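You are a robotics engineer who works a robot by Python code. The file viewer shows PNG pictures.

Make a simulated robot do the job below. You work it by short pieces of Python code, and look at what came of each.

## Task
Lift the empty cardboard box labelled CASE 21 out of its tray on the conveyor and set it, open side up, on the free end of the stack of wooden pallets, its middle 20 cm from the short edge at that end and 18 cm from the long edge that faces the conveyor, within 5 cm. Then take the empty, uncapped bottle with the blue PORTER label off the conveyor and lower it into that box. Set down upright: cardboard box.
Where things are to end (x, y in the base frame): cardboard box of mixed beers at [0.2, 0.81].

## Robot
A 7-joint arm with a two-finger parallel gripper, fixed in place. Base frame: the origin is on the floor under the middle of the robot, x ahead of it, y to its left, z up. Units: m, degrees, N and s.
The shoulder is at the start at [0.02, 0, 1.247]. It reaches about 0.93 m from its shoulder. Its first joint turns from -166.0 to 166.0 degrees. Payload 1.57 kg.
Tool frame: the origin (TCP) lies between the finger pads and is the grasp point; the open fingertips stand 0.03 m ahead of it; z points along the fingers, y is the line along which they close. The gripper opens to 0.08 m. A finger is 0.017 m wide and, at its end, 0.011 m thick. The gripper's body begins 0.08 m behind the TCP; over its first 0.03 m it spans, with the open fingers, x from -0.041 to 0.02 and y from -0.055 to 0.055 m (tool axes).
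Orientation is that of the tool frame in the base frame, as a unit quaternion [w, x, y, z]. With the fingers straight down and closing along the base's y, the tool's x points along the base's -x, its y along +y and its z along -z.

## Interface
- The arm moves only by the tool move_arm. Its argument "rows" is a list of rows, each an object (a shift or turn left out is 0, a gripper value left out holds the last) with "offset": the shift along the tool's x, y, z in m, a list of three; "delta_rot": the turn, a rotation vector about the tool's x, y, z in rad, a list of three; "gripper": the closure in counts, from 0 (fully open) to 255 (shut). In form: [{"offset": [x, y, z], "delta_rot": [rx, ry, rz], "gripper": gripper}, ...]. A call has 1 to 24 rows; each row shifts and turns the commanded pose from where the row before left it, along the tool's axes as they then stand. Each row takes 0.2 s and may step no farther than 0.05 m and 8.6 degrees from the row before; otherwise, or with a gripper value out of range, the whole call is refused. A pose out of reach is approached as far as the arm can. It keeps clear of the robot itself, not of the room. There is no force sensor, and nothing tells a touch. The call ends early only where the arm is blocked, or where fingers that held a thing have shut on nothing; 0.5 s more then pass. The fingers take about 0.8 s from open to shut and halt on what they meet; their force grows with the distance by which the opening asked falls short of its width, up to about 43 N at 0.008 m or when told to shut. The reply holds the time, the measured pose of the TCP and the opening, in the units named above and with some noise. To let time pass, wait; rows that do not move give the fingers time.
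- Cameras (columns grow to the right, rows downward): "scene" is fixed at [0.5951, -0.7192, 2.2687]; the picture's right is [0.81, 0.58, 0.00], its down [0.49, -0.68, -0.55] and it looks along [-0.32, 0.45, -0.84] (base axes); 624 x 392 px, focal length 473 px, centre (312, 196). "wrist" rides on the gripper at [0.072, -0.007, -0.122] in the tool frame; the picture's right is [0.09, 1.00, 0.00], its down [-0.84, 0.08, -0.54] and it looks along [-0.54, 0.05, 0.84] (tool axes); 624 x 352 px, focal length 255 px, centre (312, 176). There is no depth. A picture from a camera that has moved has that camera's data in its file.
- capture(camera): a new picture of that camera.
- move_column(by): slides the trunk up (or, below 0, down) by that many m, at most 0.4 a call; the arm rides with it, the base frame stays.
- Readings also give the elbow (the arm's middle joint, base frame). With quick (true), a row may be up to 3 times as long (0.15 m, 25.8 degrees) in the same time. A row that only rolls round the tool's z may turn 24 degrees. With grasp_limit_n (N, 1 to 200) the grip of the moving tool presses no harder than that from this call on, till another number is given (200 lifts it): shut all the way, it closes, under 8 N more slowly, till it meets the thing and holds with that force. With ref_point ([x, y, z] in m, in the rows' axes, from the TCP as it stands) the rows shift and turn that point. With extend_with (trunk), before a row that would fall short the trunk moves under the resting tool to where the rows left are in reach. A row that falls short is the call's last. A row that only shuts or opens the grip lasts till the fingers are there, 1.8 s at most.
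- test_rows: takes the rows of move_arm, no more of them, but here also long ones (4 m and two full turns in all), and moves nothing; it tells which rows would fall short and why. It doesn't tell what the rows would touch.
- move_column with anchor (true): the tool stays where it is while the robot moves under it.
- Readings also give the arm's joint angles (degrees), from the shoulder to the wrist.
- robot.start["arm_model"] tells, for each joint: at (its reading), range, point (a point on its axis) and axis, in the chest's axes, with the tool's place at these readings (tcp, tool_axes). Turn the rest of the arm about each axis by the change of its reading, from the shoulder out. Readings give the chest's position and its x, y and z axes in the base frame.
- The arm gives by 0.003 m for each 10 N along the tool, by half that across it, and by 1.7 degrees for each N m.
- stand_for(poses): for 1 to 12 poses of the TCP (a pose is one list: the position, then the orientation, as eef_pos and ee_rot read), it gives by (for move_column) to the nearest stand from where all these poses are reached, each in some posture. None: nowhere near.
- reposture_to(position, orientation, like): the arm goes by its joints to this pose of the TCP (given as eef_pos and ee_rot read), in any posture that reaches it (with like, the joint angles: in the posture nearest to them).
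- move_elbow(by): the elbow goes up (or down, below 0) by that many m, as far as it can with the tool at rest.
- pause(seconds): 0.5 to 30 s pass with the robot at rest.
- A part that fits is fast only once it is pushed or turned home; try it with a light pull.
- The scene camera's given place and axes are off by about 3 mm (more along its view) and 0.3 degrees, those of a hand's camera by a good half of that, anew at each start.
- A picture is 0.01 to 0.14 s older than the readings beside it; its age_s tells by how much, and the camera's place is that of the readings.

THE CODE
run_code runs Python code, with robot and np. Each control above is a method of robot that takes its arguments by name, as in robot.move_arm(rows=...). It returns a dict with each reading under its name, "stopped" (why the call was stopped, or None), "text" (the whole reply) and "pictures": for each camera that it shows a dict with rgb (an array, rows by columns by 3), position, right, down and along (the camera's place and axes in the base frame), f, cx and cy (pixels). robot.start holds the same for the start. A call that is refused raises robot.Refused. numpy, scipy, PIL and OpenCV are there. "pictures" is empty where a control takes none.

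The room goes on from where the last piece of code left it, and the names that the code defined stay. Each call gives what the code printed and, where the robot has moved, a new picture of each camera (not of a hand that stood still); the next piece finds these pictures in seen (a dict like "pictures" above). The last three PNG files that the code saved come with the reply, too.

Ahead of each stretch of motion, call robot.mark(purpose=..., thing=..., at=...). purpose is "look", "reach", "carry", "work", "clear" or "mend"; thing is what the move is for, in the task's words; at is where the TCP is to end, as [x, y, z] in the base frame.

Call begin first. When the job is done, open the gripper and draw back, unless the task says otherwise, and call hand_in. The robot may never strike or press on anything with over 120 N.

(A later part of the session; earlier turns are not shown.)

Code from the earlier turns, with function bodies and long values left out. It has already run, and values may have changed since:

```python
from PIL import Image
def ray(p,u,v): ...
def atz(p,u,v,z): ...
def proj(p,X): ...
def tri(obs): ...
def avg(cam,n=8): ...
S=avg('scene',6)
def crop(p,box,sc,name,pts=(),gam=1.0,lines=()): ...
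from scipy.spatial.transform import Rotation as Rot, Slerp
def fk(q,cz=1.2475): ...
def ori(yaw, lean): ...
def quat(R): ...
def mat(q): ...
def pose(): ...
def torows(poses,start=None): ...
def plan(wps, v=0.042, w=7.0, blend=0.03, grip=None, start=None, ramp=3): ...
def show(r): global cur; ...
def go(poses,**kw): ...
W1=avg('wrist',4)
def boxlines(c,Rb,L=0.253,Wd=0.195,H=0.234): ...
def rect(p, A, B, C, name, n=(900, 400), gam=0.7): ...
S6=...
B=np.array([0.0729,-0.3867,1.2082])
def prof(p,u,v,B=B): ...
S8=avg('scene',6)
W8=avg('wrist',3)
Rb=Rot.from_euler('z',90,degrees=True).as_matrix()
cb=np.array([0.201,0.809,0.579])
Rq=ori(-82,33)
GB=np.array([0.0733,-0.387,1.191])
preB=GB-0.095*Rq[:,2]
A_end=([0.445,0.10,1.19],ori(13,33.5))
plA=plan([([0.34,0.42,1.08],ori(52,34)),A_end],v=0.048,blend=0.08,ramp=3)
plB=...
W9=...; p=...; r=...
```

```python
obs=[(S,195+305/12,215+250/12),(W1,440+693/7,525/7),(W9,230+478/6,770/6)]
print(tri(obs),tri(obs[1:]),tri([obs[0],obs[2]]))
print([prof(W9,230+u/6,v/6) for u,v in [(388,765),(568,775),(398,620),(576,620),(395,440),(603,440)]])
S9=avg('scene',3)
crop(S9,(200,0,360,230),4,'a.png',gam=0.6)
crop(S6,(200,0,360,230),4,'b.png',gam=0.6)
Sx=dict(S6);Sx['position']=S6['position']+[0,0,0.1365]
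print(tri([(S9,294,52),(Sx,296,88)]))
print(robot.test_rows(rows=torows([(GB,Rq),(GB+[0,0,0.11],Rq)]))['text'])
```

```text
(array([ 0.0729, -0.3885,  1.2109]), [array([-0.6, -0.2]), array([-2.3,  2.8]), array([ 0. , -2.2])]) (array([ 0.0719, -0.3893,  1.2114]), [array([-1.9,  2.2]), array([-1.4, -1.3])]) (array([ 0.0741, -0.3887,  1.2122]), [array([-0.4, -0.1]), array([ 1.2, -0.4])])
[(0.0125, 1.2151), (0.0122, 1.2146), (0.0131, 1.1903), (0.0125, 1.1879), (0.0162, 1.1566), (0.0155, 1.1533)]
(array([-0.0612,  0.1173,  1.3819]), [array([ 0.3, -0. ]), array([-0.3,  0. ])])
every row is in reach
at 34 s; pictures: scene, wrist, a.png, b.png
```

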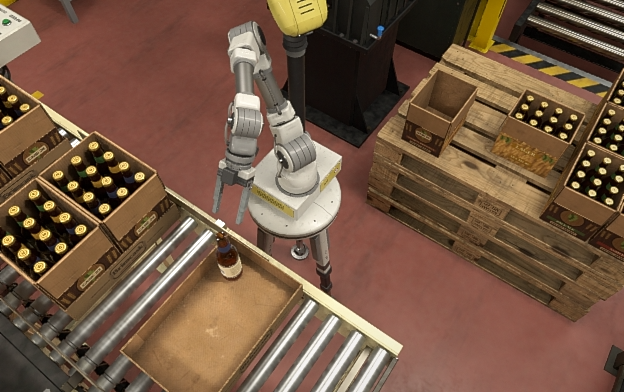

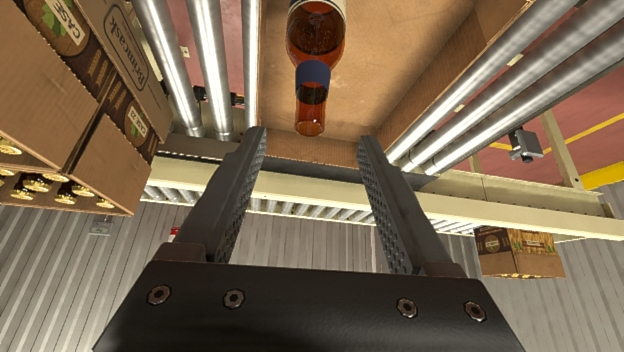

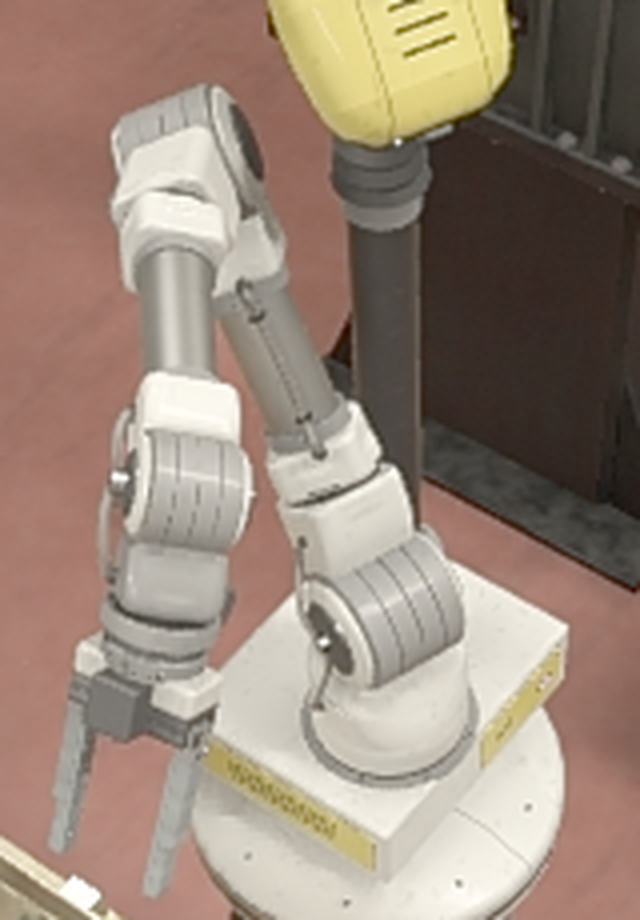

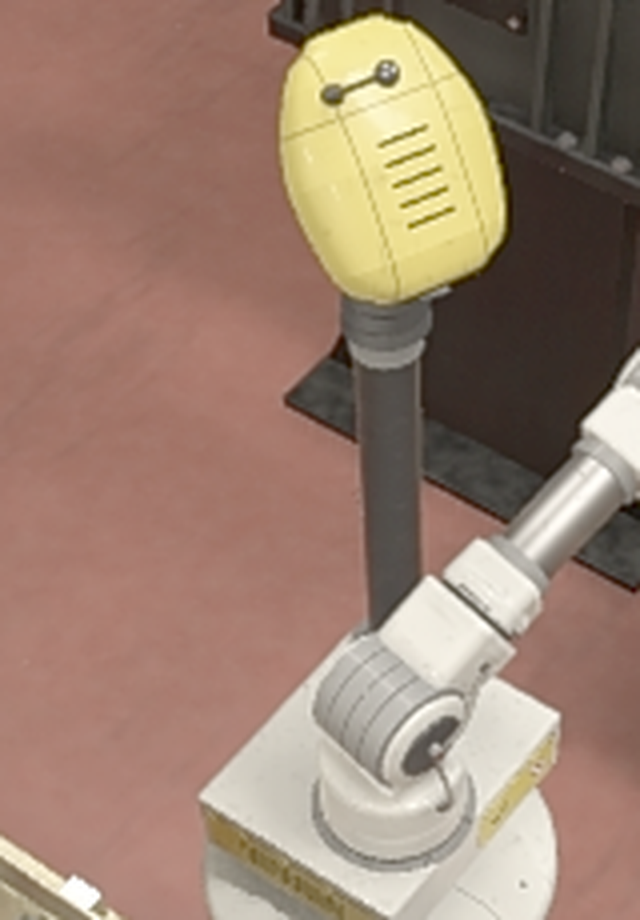

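```python
B=np.array([0.0735,-0.3887,1.2117]);GB=np.array([0.0735,-0.3887,1.194])
robot.mark(purpose='reach',thing='empty, uncapped bottle with the blue PORTER label',at=GB.tolist())
pl=plan([(GB,Rq)],v=0.028,ramp=2)
r=go(pl)
Wa=robot.capture(camera='wrist')['pictures']['wrist']
if not r['stopped'] and np.linalg.norm(pose()[0]-GB)<0.005:
    r=robot.move_arm(rows=[{'gripper':255}],grasp_limit_n=30);show(r)
pb,Rb_=pose()
W10=avg('wrist',3)
crop(Wa,(230,0,410,260),4,'a.png',gam=0.8,pts=[B,B-[0,0,0.03],B-[0,0,0.06]])
crop(W10,(230,0,410,260),4,'b.png',gam=0.8,pts=[B,B-[0,0,0.03],B-[0,0,0.06]])
```

```text
time: 35.6
eef_pos: [0.0749, -0.3858, 1.1959]
ee_rot: [0.214, 0.628, 0.724, -0.187]
width: 0.0583
joint angles: [13.6, -29.1, -48.6, 125.5, -43.2, 48.3, 39.5]
elbow: [-0.1375, 0.0139, 1.4385]
joints allow a turn about the tool's z of: [40.0, -240.0]
trunk travel left (down, up): [-0.292, 0.188]
chest position: [-0.0, -0.0003, 1.1129]
chest axes: [[1.0, 0.0, 0.0001], [0.0, 1.0, -0.0001], [-0.0001, 0.0001, 1.0]]
err [0.0014 0.0029 0.0019] [-0.0481  0.1086  0.0892]
time: 37.4
eef_pos: [0.0748, -0.3862, 1.1956]
ee_rot: [0.215, 0.629, 0.724, -0.185]
width: 0.0292
joint angles: [13.4, -29.2, -48.9, 125.4, -42.9, 48.3, 39.3]
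elbow: [-0.1398, 0.0147, 1.4386]
joints allow a turn about the tool's z of: [40.0, -240.0]
trunk travel left (down, up): [-0.292, 0.188]
chest position: [-0.0, -0.0004, 1.1128]
chest axes: [[1.0, 0.0, 0.0], [0.0, 1.0, 0.0], [0.0, 0.0, 1.0]]
at 37 s; pictures: scene, wrist, a.png, b.png
```

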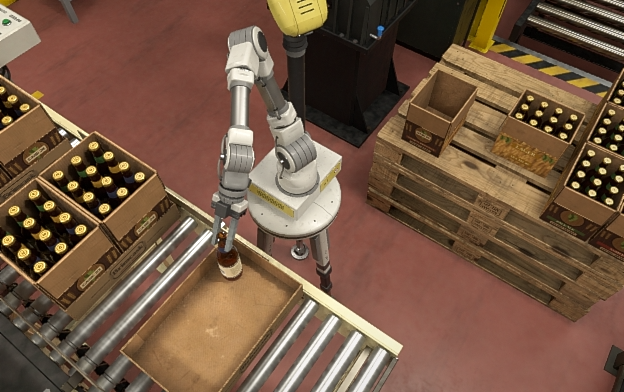

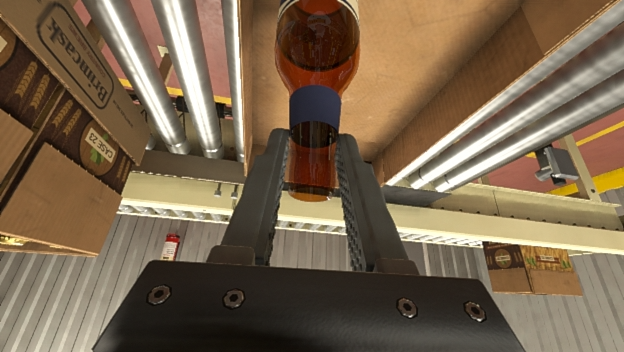

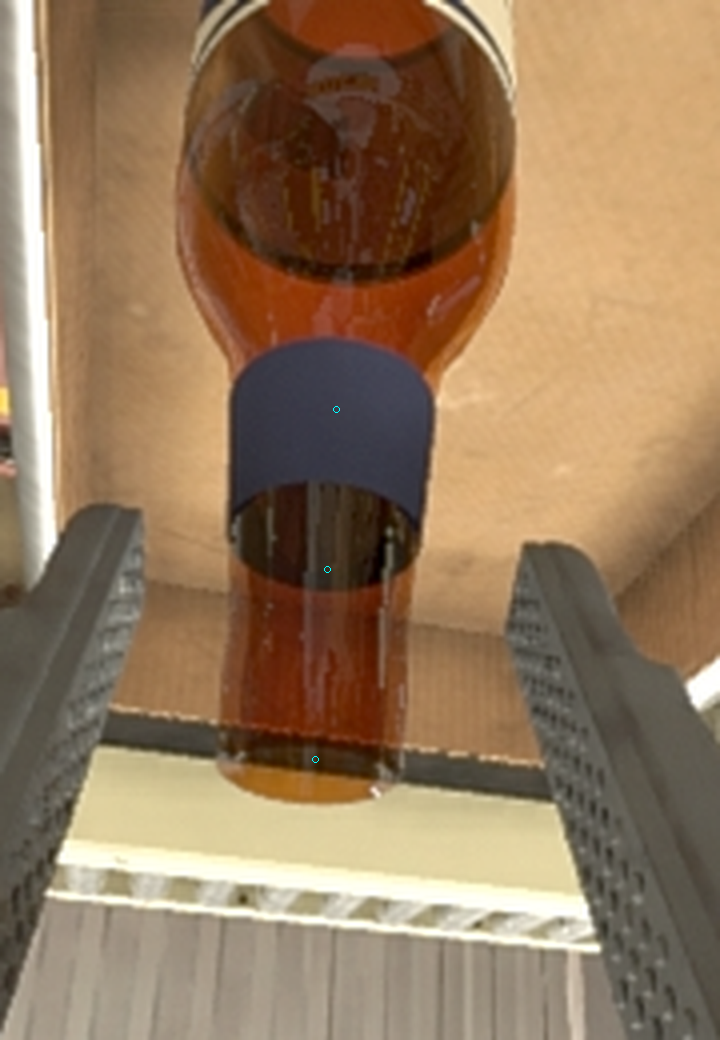

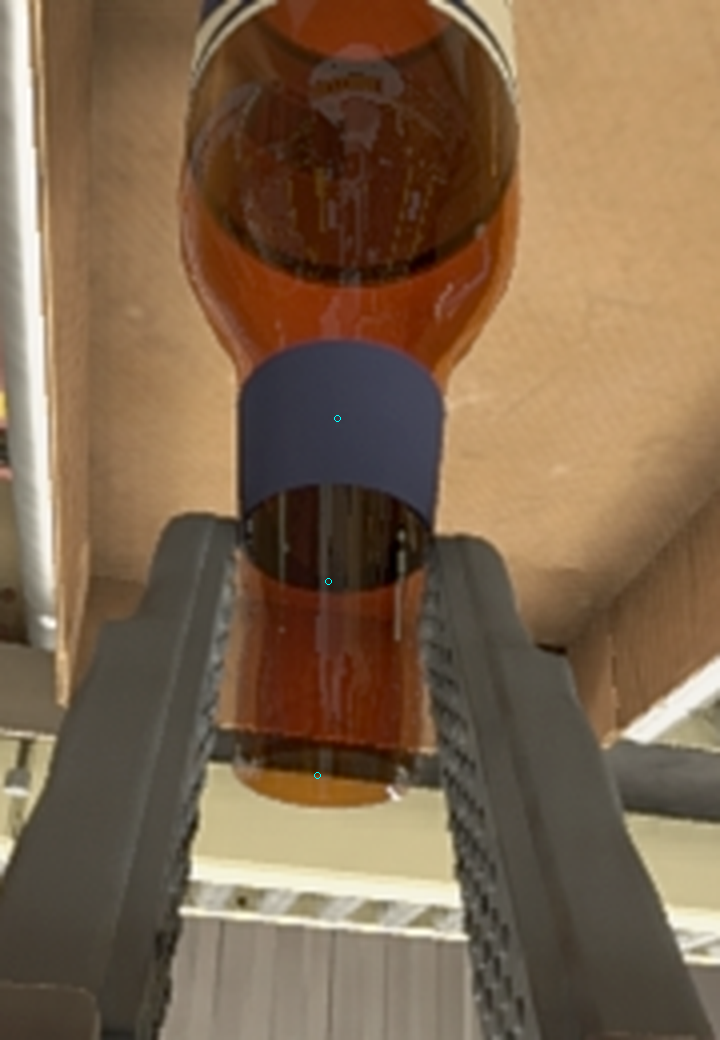

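```python
PL=np.array([0.198,0.765,0.79])
robot.mark(purpose='carry',thing='empty, uncapped bottle with the blue PORTER label',at=PL.tolist())
pl=plan([(pb+[0,0,0.05],Rb_),(pb+[0.025,-0.012,0.112],Rb_)],v=0.028,blend=0.015,ramp=3)
r=go(pl)
W11=avg('wrist',3);S11=avg('scene',3)
crop(W11,(230,0,410,260),4,'a.png',gam=0.8)
crop(S11,(170,170,290,300),7,'b.png',gam=0.8)
Rp=ori(80,33)
A_end=([0.50,0.10,1.24],ori(9,33))
plA=plan([([0.30,-0.37,1.31],ori(-53,33)),([0.47,-0.17,1.295],ori(-22,33)),A_end],v=0.044,blend=0.07,ramp=4)
plB=plan([([0.44,0.38,1.16],ori(42,33)),([0.29,0.65,1.085],ori(68,33)),([0.198,0.765,1.058],Rp)],v=0.044,blend=0.07,ramp=4,start=(np.array(A_end[0]),A_end[1]))
print(len(plA),len(plB))
print(robot.test_rows(rows=torows(plA[2::3]+plB[2::3]+[plB[-1],(PL,Rp)]))['text'])
```

```text
time: 39.2
eef_pos: [0.1001, -0.397, 1.3077]
ee_rot: [0.216, 0.629, 0.724, -0.185]
width: 0.0113
joint angles: [8.7, -25.9, -45.4, 105.8, -35.4, 64.4, 33.5]
elbow: [-0.1159, -0.0053, 1.4469]
joints allow a turn about the tool's z of: [50.0, -230.0]
trunk travel left (down, up): [-0.292, 0.188]
chest position: [0.0001, -0.0004, 1.1131]
chest axes: [[1.0, 0.0, -0.0001], [0.0, 1.0, 0.0], [0.0001, 0.0, 1.0]]
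stopped in row 7: the held thing left the tool; the commanded pose is now the measured one
STOPPED stopped in row 7: the held thing left the tool; the commanded pose is now the measured one
21 21
every row is in reach
at 39 s; pictures: scene, wrist, a.png, b.png
```

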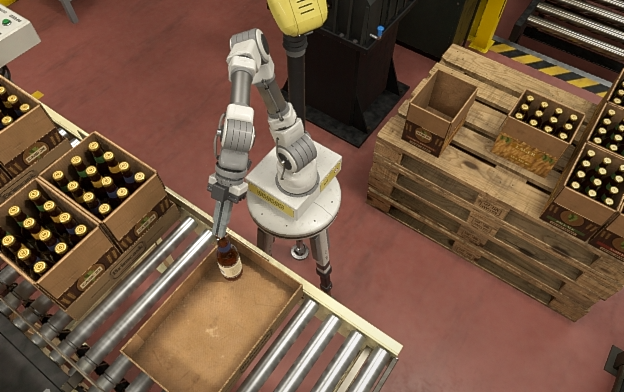

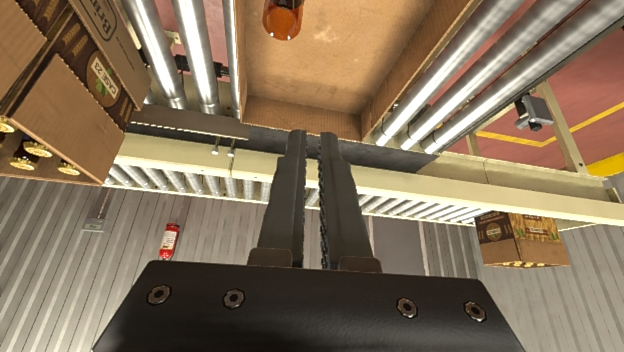

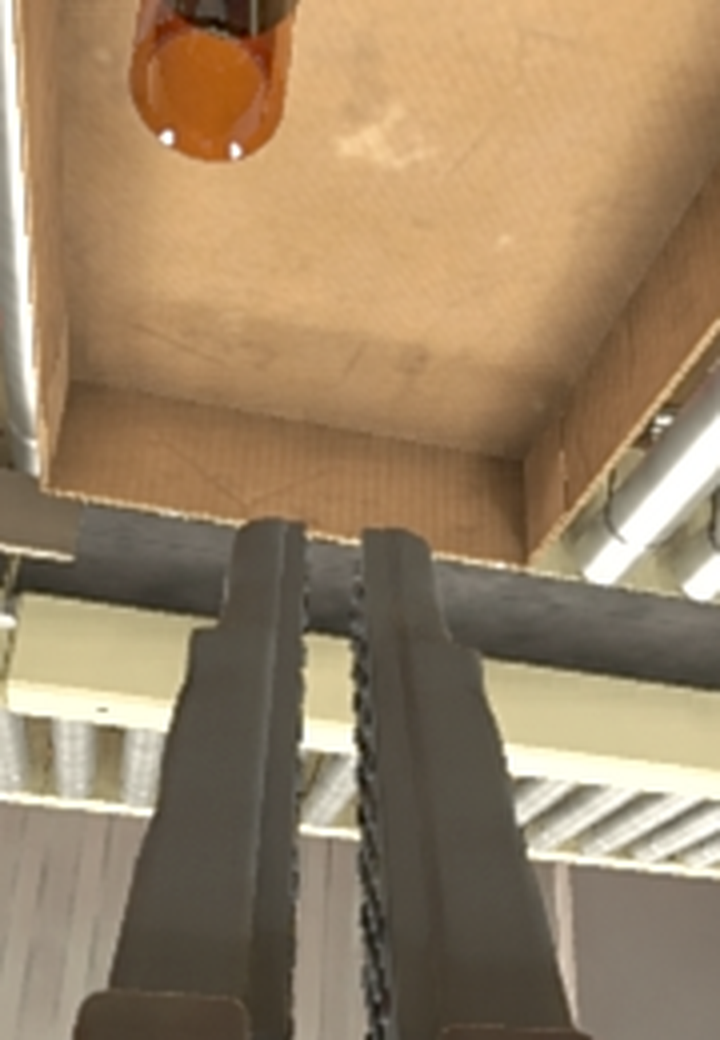

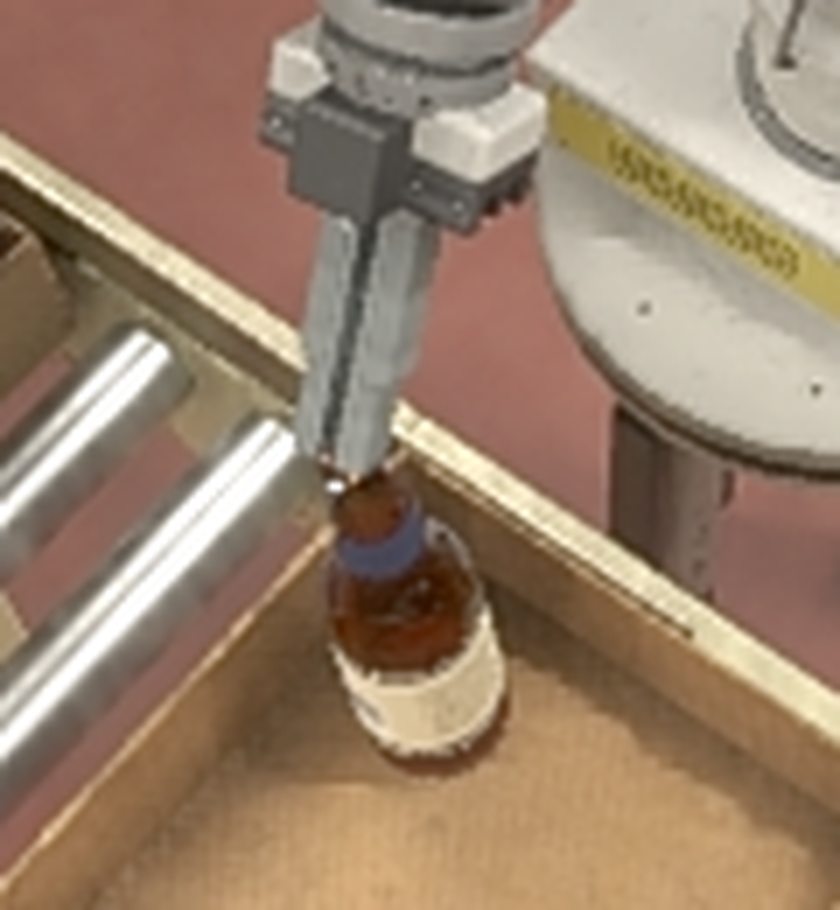

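```python
r1=robot.capture(camera='wrist');print({k:v for k,v in r1.items() if k!='pictures'})
W12=r1['pictures']['wrist']
r2=robot.test_rows(rows=[{'offset':[0,0,0.001]}]);print({k:v for k,v in r2.items() if k!='pictures'})
crop(W12,(230,0,410,260),4,'a.png',gam=0.8,pts=[B])
crop(W10,(260,100,370,220),9,'b.png',gam=0.7,pts=[pb+Rb_@np.array([x,y,z]) for x in(-0.0085,0.0085) for y in(-0.0146,0.0146) for z in(0,0.03)])
S12=avg('scene',4)
a=np.concatenate([S8['rgb'][215:295,195:265],S12['rgb'][215:295,195:265]],1)
Image.fromarray(a).resize((1260,720),Image.LANCZOS).save('c.png')
print(tri([(W9,230+478/6,770/6),(Wa,230+312/4,772/4),(W11,230+208/4,90/4)]))
```

```text
{'stopped': None, 'text': 'taken', 'taken': ''}
{'stopped': None, 'text': 'every row is in reach', 'every row is in reach': ''}
(array([ 0.0734, -0.3899,  1.2127]), [array([0.1, 0.7]), array([ 0.2, -0.8]), array([-0.3, -0.4])])
at 39 s; pictures: scene, wrist, a.png, b.png, c.png
```

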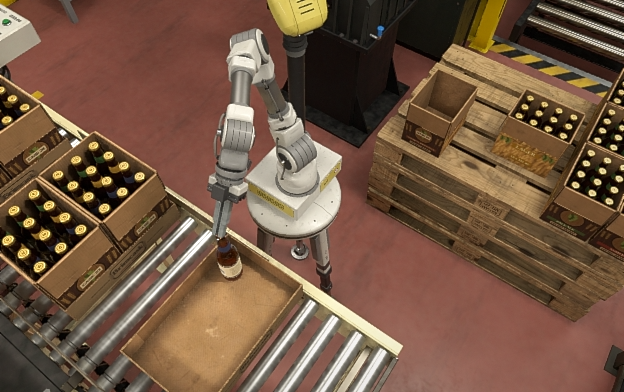

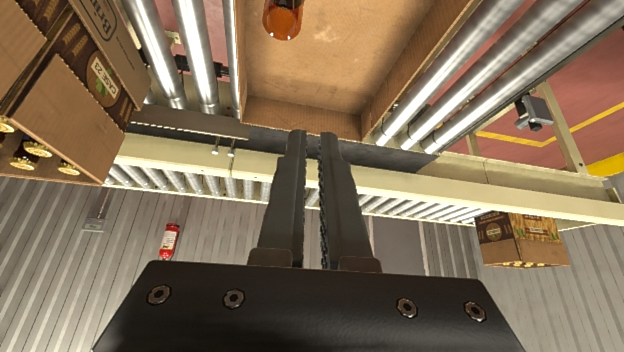

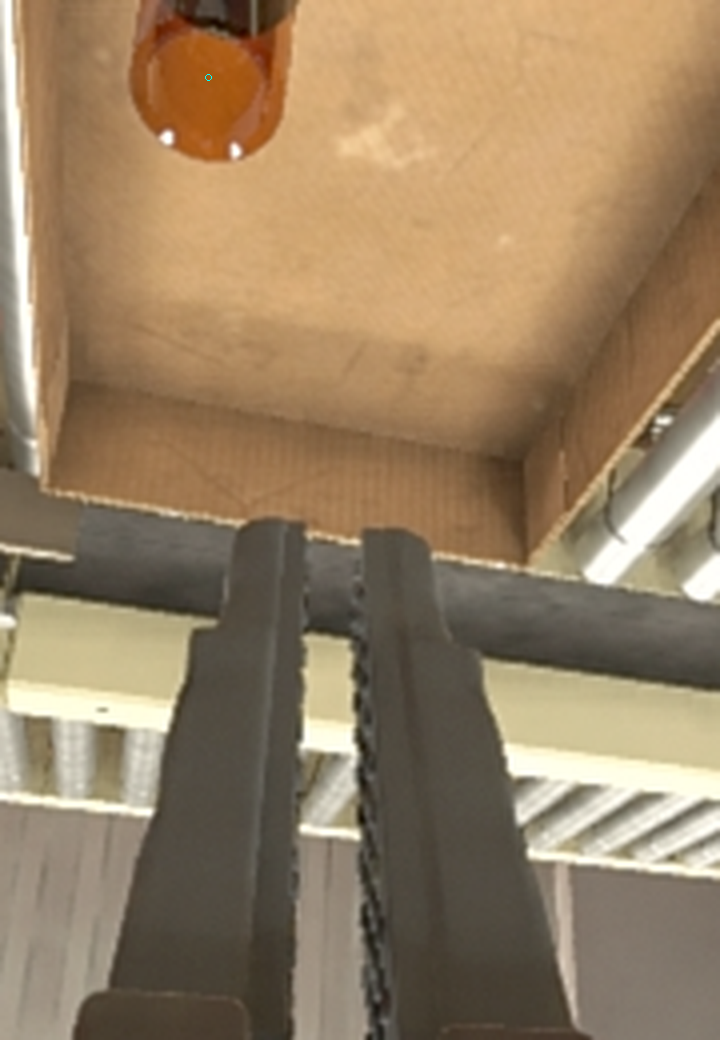

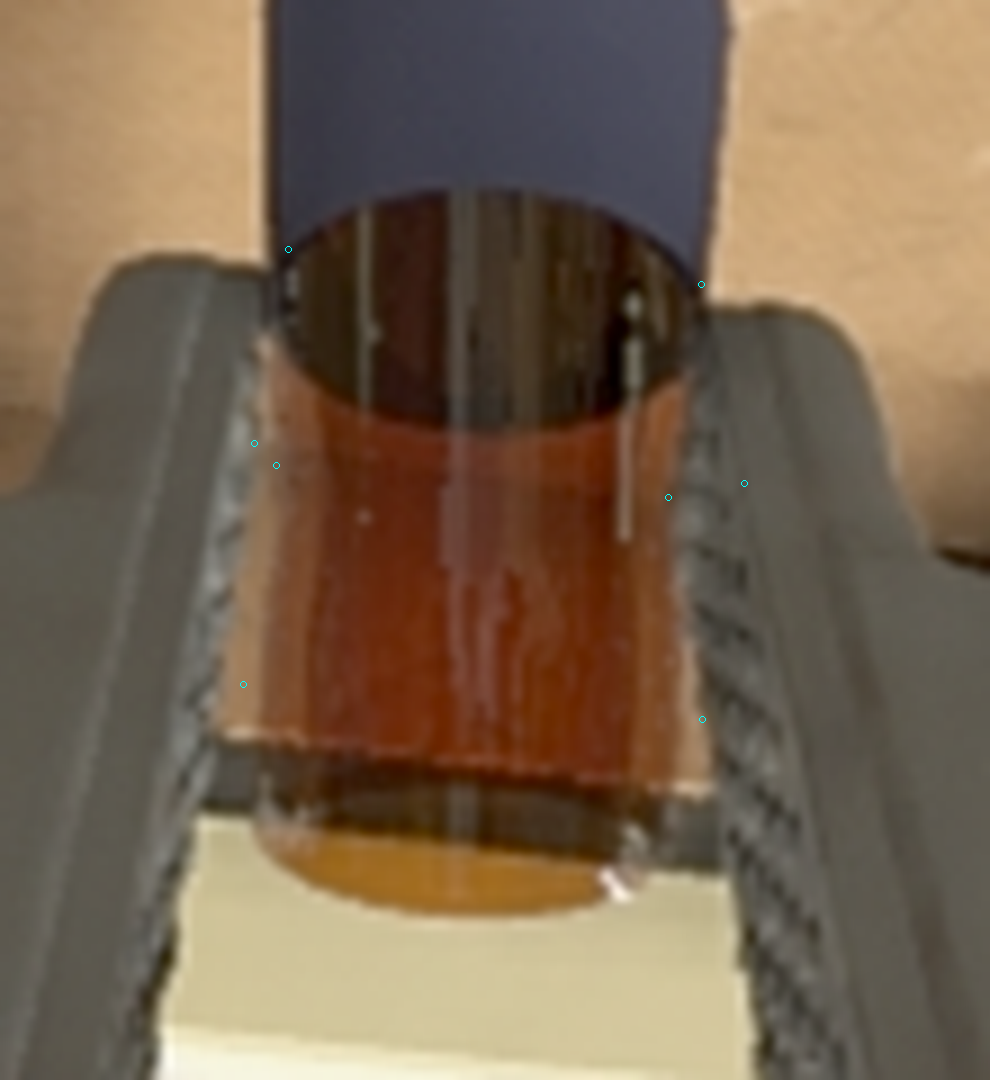

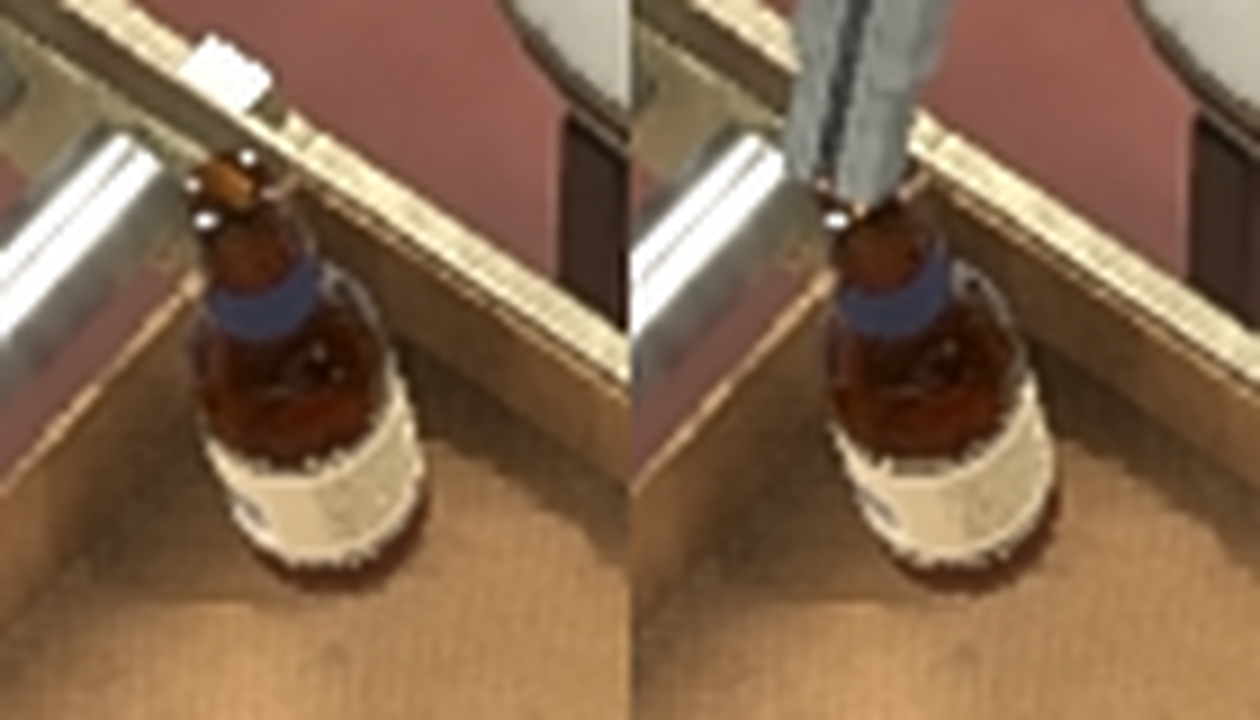

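```python
B=np.array([0.0734,-0.3899,1.2127]);GB=np.array([0.0732,-0.3905,1.1985])
robot.mark(purpose='mend',thing='empty, uncapped bottle with the blue PORTER label',at=GB.tolist())
pl=plan([(GB+[0,0.003,0.06],Rq),(GB,Rq)],v=0.02,blend=0.012,ramp=3,grip=(70,70))
print(len(pl))
r=go(pl,grasp_limit_n=200)
Wb=avg('wrist',3);p,R=pose()
crop(Wb,(230,0,410,260),4,'a.png',gam=0.8,pts=[B,B-[0,0,0.027],p])
```

```text
9
time: 41.6
eef_pos: [0.0729, -0.3922, 1.1979]
ee_rot: [0.216, 0.629, 0.724, -0.185]
width: 0.0578
joint angles: [13.1, -28.5, -50.0, 124.7, -42.4, 47.6, 38.4]
elbow: [-0.135, 0.0089, 1.4394]
joints allow a turn about the tool's z of: [40.0, -230.0]
trunk travel left (down, up): [-0.292, 0.188]
chest position: [-0.0, -0.0004, 1.1135]
chest axes: [[1.0, 0.0, 0.0], [0.0, 1.0, 0.0], [0.0, 0.0, 1.0]]
err [-0.0003 -0.0017 -0.0006] [-0.0018 -0.2228  0.0981]
at 42 s; pictures: scene, wrist, a.png
```

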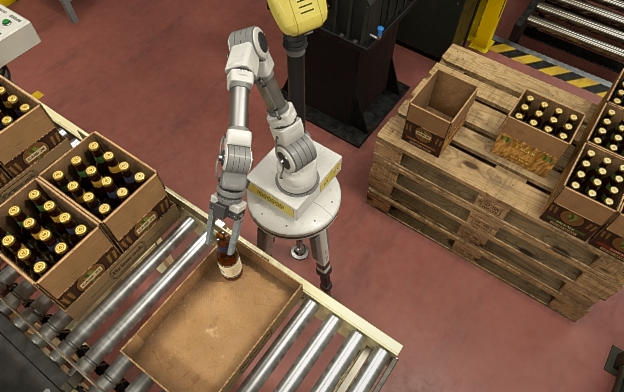

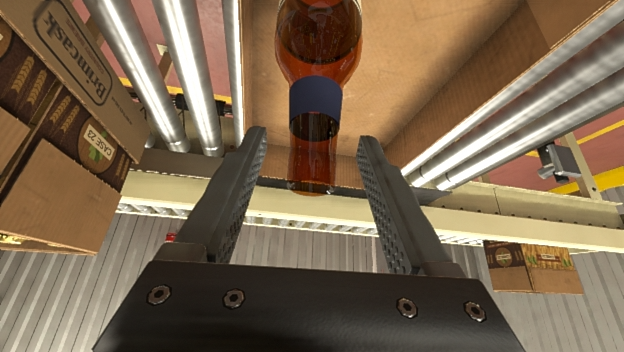

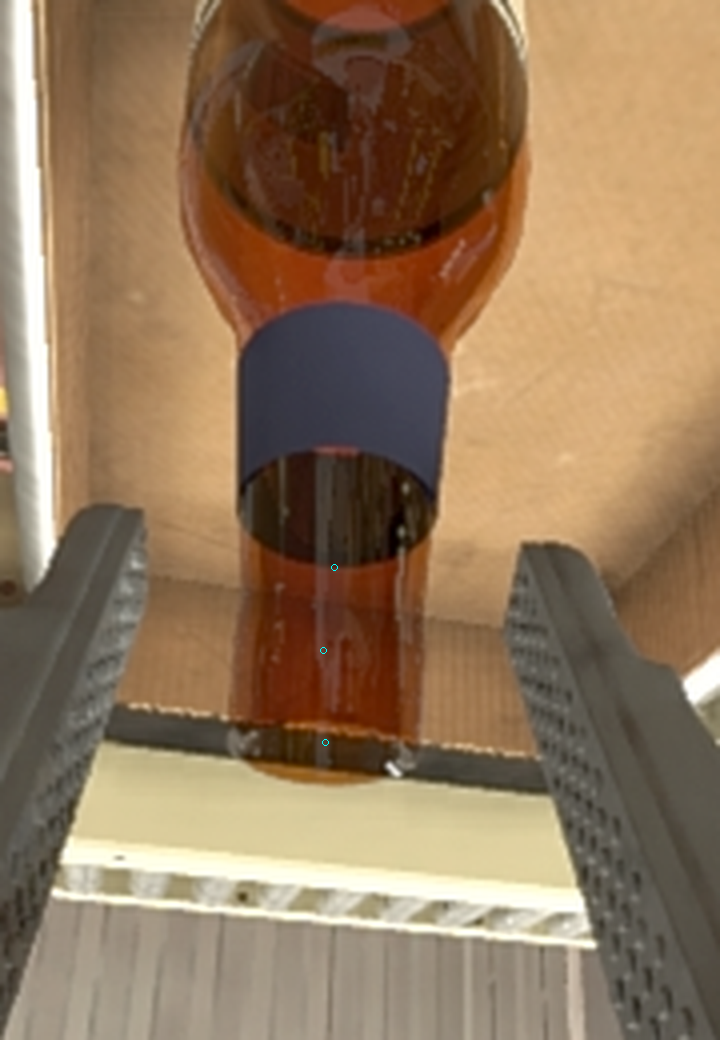

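```python
r=robot.move_arm(rows=[{'gripper':255}]);show(r)
pb,Rb_=pose()
Wc=avg('wrist',3)
crop(Wc,(260,100,370,220),9,'a.png',gam=0.7)
```

```text
time: 42.4
eef_pos: [0.0728, -0.3922, 1.198]
ee_rot: [0.217, 0.629, 0.723, -0.185]
width: 0.0279
joint angles: [13.1, -28.5, -50.0, 124.7, -42.3, 47.5, 38.4]
elbow: [-0.1354, 0.0098, 1.4378]
joints allow a turn about the tool's z of: [40.0, -230.0]
trunk travel left (down, up): [-0.292, 0.188]
chest position: [-0.0, -0.0004, 1.1135]
chest axes: [[1.0, 0.0, 0.0], [0.0, 1.0, 0.0], [0.0, 0.0, 1.0]]
at 42 s; pictures: scene, wrist, a.png
```

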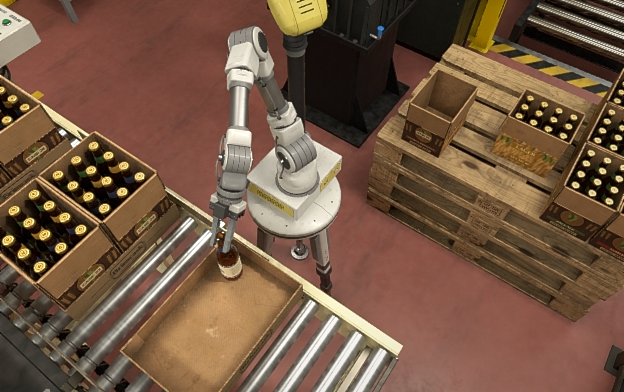

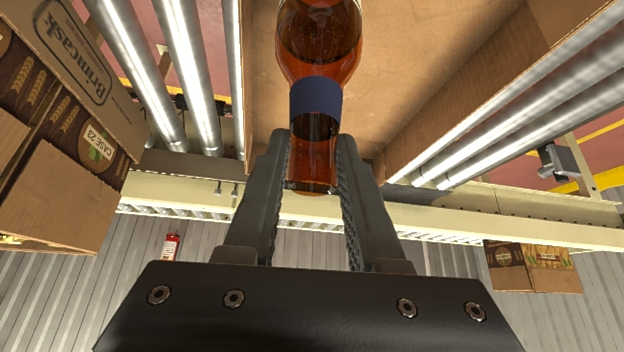

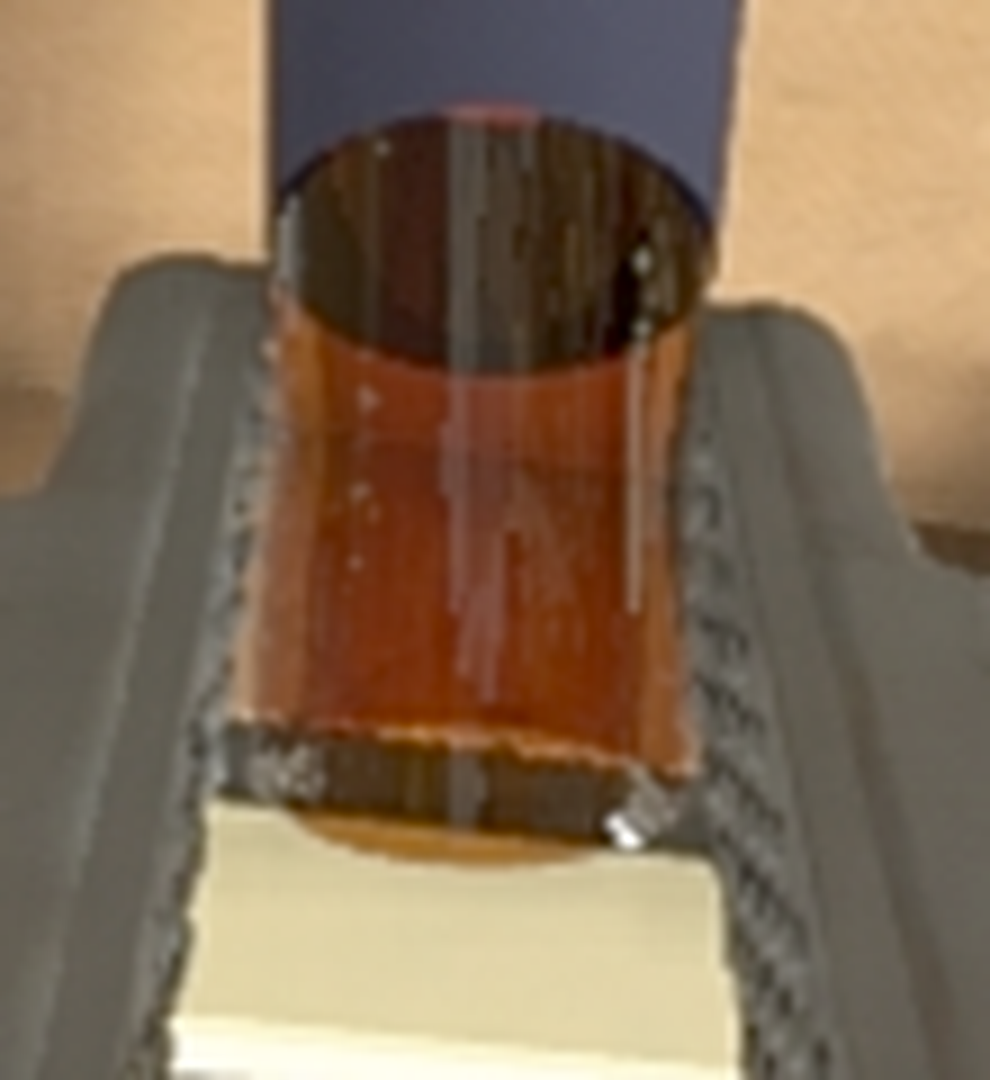

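```python
robot.mark(purpose='carry',thing='empty, uncapped bottle with the blue PORTER label',at=PL.tolist())
r=go([(pb+[0,0,z],Rb_) for z in (0.002,0.006,0.011,0.015)])
Wd=avg('wrist',3)
a=np.concatenate([Wc['rgb'][0:220,260:375],Wd['rgb'][0:220,260:375]],1)
Image.fromarray(a).resize((230*5,220*5),Image.LANCZOS).save('a.png')
```

```text
time: 43.6
eef_pos: [0.0729, -0.3912, 1.2122]
ee_rot: [0.217, 0.629, 0.723, -0.184]
width: 0.0279
joint angles: [13.3, -29.2, -48.7, 122.7, -41.4, 50.2, 37.3]
elbow: [-0.1374, 0.0129, 1.4368]
joints allow a turn about the tool's z of: [40.0, -230.0]
trunk travel left (down, up): [-0.292, 0.188]
chest position: [-0.0, -0.0005, 1.1135]
chest axes: [[1.0, 0.0, 0.0], [0.0, 1.0, 0.0001], [0.0, -0.0001, 1.0]]
err [ 0.0001  0.001  -0.0008] [ 0.0829 -0.0721  0.0249]
at 44 s; pictures: scene, wrist, a.png
```

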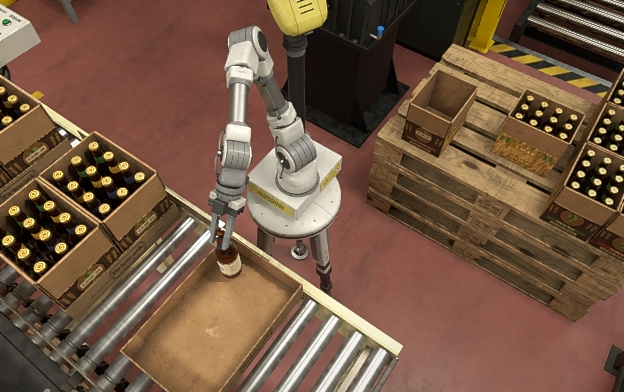

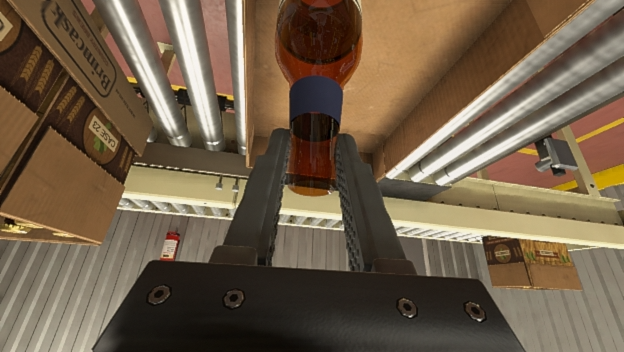

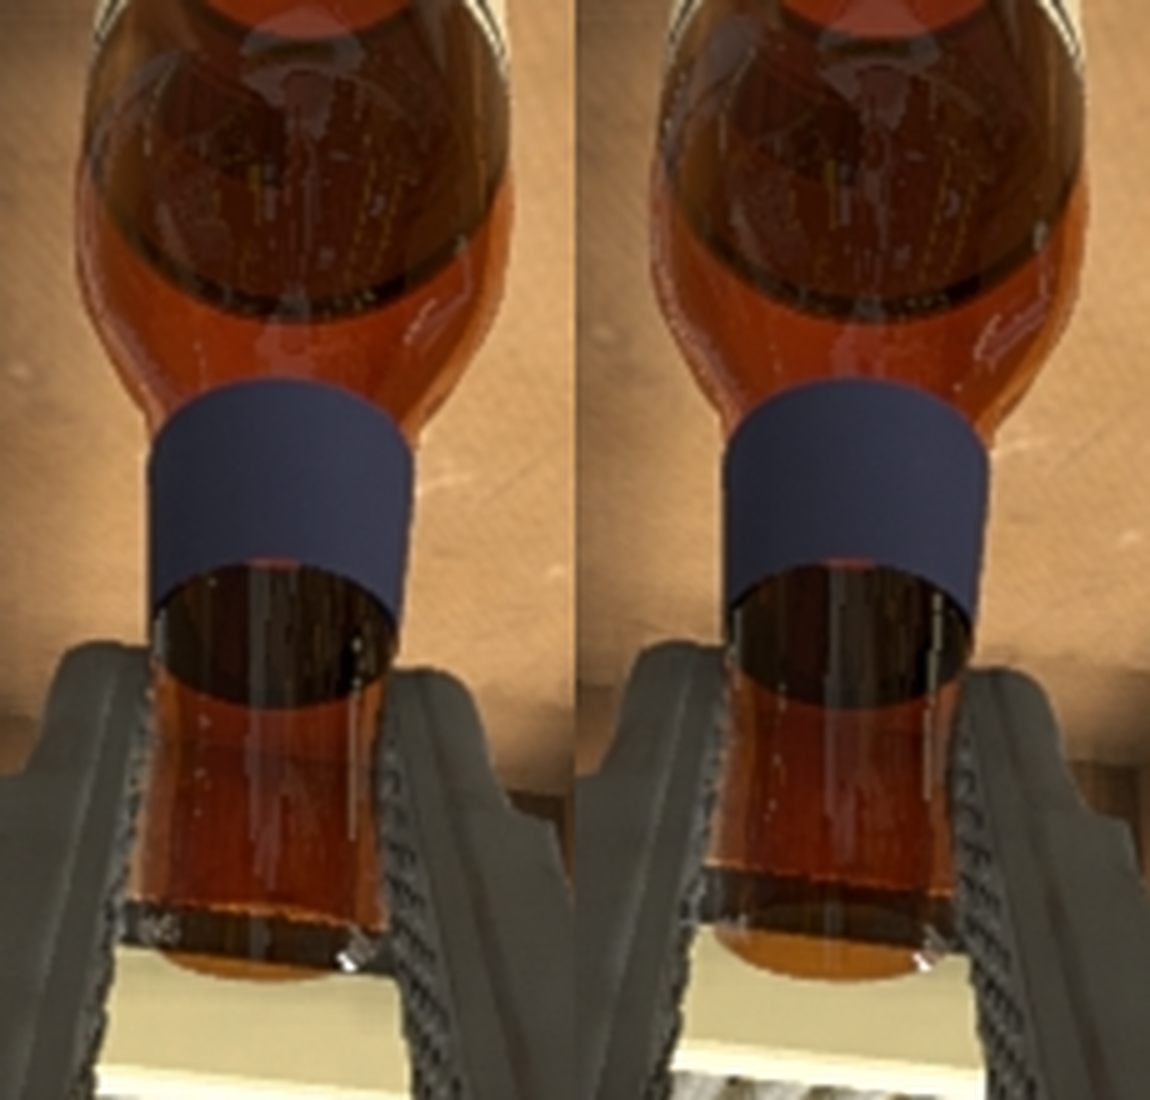

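```python
pl=plan([(pb+[0.005,0,0.07],Rb_),(pb+[0.05,-0.003,0.108],ori(-77,33)),([0.20,-0.39,1.312],ori(-66,33))],v=0.028,blend=0.02,ramp=3)
r=go(pl)
We=avg('wrist',3)
def cmp(a,b):
    x=np.concatenate([a['rgb'][0:220,260:375],b['rgb'][0:220,260:375]],1)
    Image.fromarray(x).resize((230*4,220*4),Image.LANCZOS).save('a.png')
cmp(Wc,We)
Rp=ori(80,33)
A_end=([0.505,0.12,1.24],ori(12,33))
plA=plan([([0.37,-0.33,1.312],ori(-44,33)),([0.49,-0.14,1.295],ori(-18,33)),A_end],v=0.042,blend=0.07,ramp=4)
plB=plan([([0.44,0.39,1.16],ori(43,33)),([0.29,0.65,1.09],ori(68,33)),([0.198,0.765,1.062],Rp)],v=0.042,blend=0.07,ramp=4,start=(np.array(A_end[0]),A_end[1]))
print(len(plA),len(plB))
print(robot.test_rows(rows=torows(plA[2::3]+plB[2::3]+[plB[-1],(PL,Rp)]))['text'])
```

```text
time: 46.0
eef_pos: [0.1994, -0.3881, 1.312]
ee_rot: [0.233, 0.524, 0.804, -0.156]
width: 0.0279
joint angles: [-2.1, -19.7, -48.8, 101.6, -27.7, 61.5, 23.9]
elbow: [-0.0791, -0.0275, 1.4585]
joints allow a turn about the tool's z of: [100.0, -220.0]
trunk travel left (down, up): [-0.292, 0.188]
chest position: [0.0001, -0.0004, 1.113]
chest axes: [[1.0, 0.0, -0.0001], [0.0, 1.0, 0.0], [0.0001, 0.0, 1.0]]
err [-0.0006  0.0019  0.    ] [ 0.2363  0.5221 -0.3009]
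20 22
every row is in reach
at 46 s; pictures: scene, wrist, a.png
```

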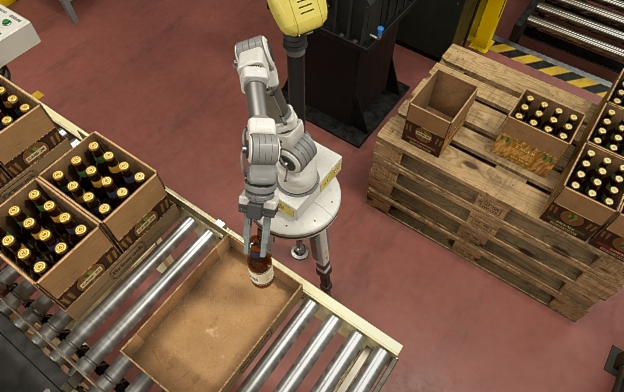

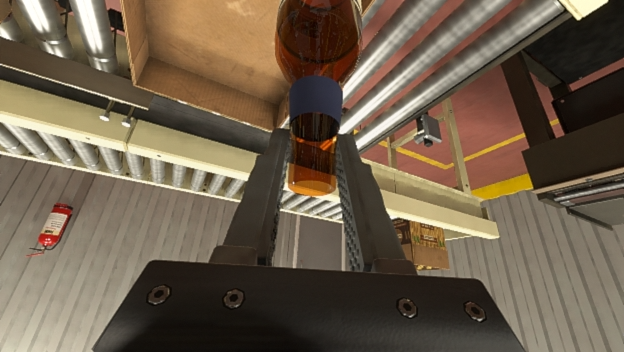

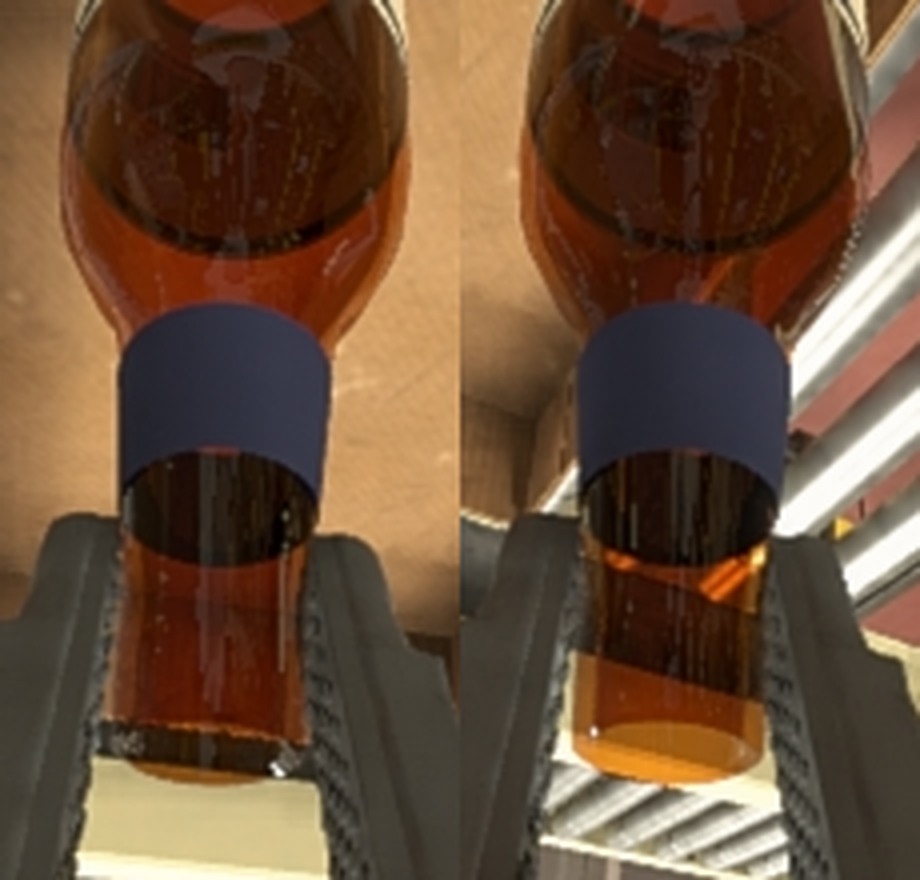

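```python
def oy(yaw): return Rot.from_euler('z',yaw+82,degrees=True).as_matrix()@Rb_
Rp=oy(80);PL=np.array([0.198,0.765,0.795])
A_end=([0.505,0.12,1.24],oy(12))
plA=plan([([0.37,-0.33,1.312],oy(-44)),([0.49,-0.14,1.295],oy(-18)),A_end],v=0.042,blend=0.07,ramp=4)
plB=plan([([0.44,0.39,1.16],oy(43)),([0.29,0.65,1.09],oy(68)),([0.198,0.765,1.062],Rp)],v=0.042,blend=0.07,ramp=4,start=(np.array(A_end[0]),A_end[1]))
robot.mark(purpose='carry',thing='empty, uncapped bottle with the blue PORTER label',at=PL.tolist())
r=go(plA)
S13=avg('scene',3)
if not r['stopped'] and r['width']>0.027:
    r=robot.move_arm(rows=torows(plB,start=(np.array(A_end[0]),A_end[1])));show(r)
p,R=pose();print(np.degrees(Rot.from_matrix(R@Rp.T).as_rotvec()))
Wf=avg('wrist',3);cmp(Wc,Wf)
u,v=proj(S13,np.array(A_end[0])-[0,0,0.1]).astype(int)
crop(S13,(u-40,v-45,u+40,v+45),10,'b.png',gam=0.8)
S14=avg('scene',4)
crop(S14,(380,0,520,170),6,'c.png',gam=0.8,pts=[p-[0,0,0.209],[p[0],p[1],0.813]])
```

```text
time: 50.5
eef_pos: [0.5052, 0.1202, 1.2376]
ee_rot: [0.286, -0.102, 0.952, 0.029]
width: 0.0279
joint angles: [-38.6, 0.5, -24.2, 103.3, -1.6, 43.0, 3.0]
elbow: [0.0595, 0.0115, 1.4732]
joints allow a turn about the tool's z of: [170.0, -170.0]
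trunk travel left (down, up): [-0.292, 0.188]
chest position: [0.0001, -0.0004, 1.1136]
chest axes: [[1.0, 0.0, -0.0001], [0.0, 1.0, 0.0], [0.0001, 0.0, 1.0]]
err [ 0.0002  0.0002 -0.0024] [-0.4228 -0.3803  0.1291]
time: 55.3
eef_pos: [0.195, 0.7607, 1.0573]
ee_rot: [0.216, -0.616, 0.734, 0.185]
width: 0.0279
joint angles: [-74.7, 56.2, 4.3, 46.2, -1.6, 44.6, -3.2]
elbow: [0.1004, 0.3056, 1.2829]
joints allow a turn about the tool's z of: [190.0, -180.0]
trunk travel left (down, up): [-0.293, 0.187]
chest position: [0.0003, 0.0003, 1.1141]
chest axes: [[1.0, 0.0, -0.0001], [0.0, 1.0, -0.0001], [0.0001, 0.0001, 1.0]]
[-0.0797  0.0137  0.055 ]
at 55 s; pictures: scene, wrist, a.png, b.png, c.png
```

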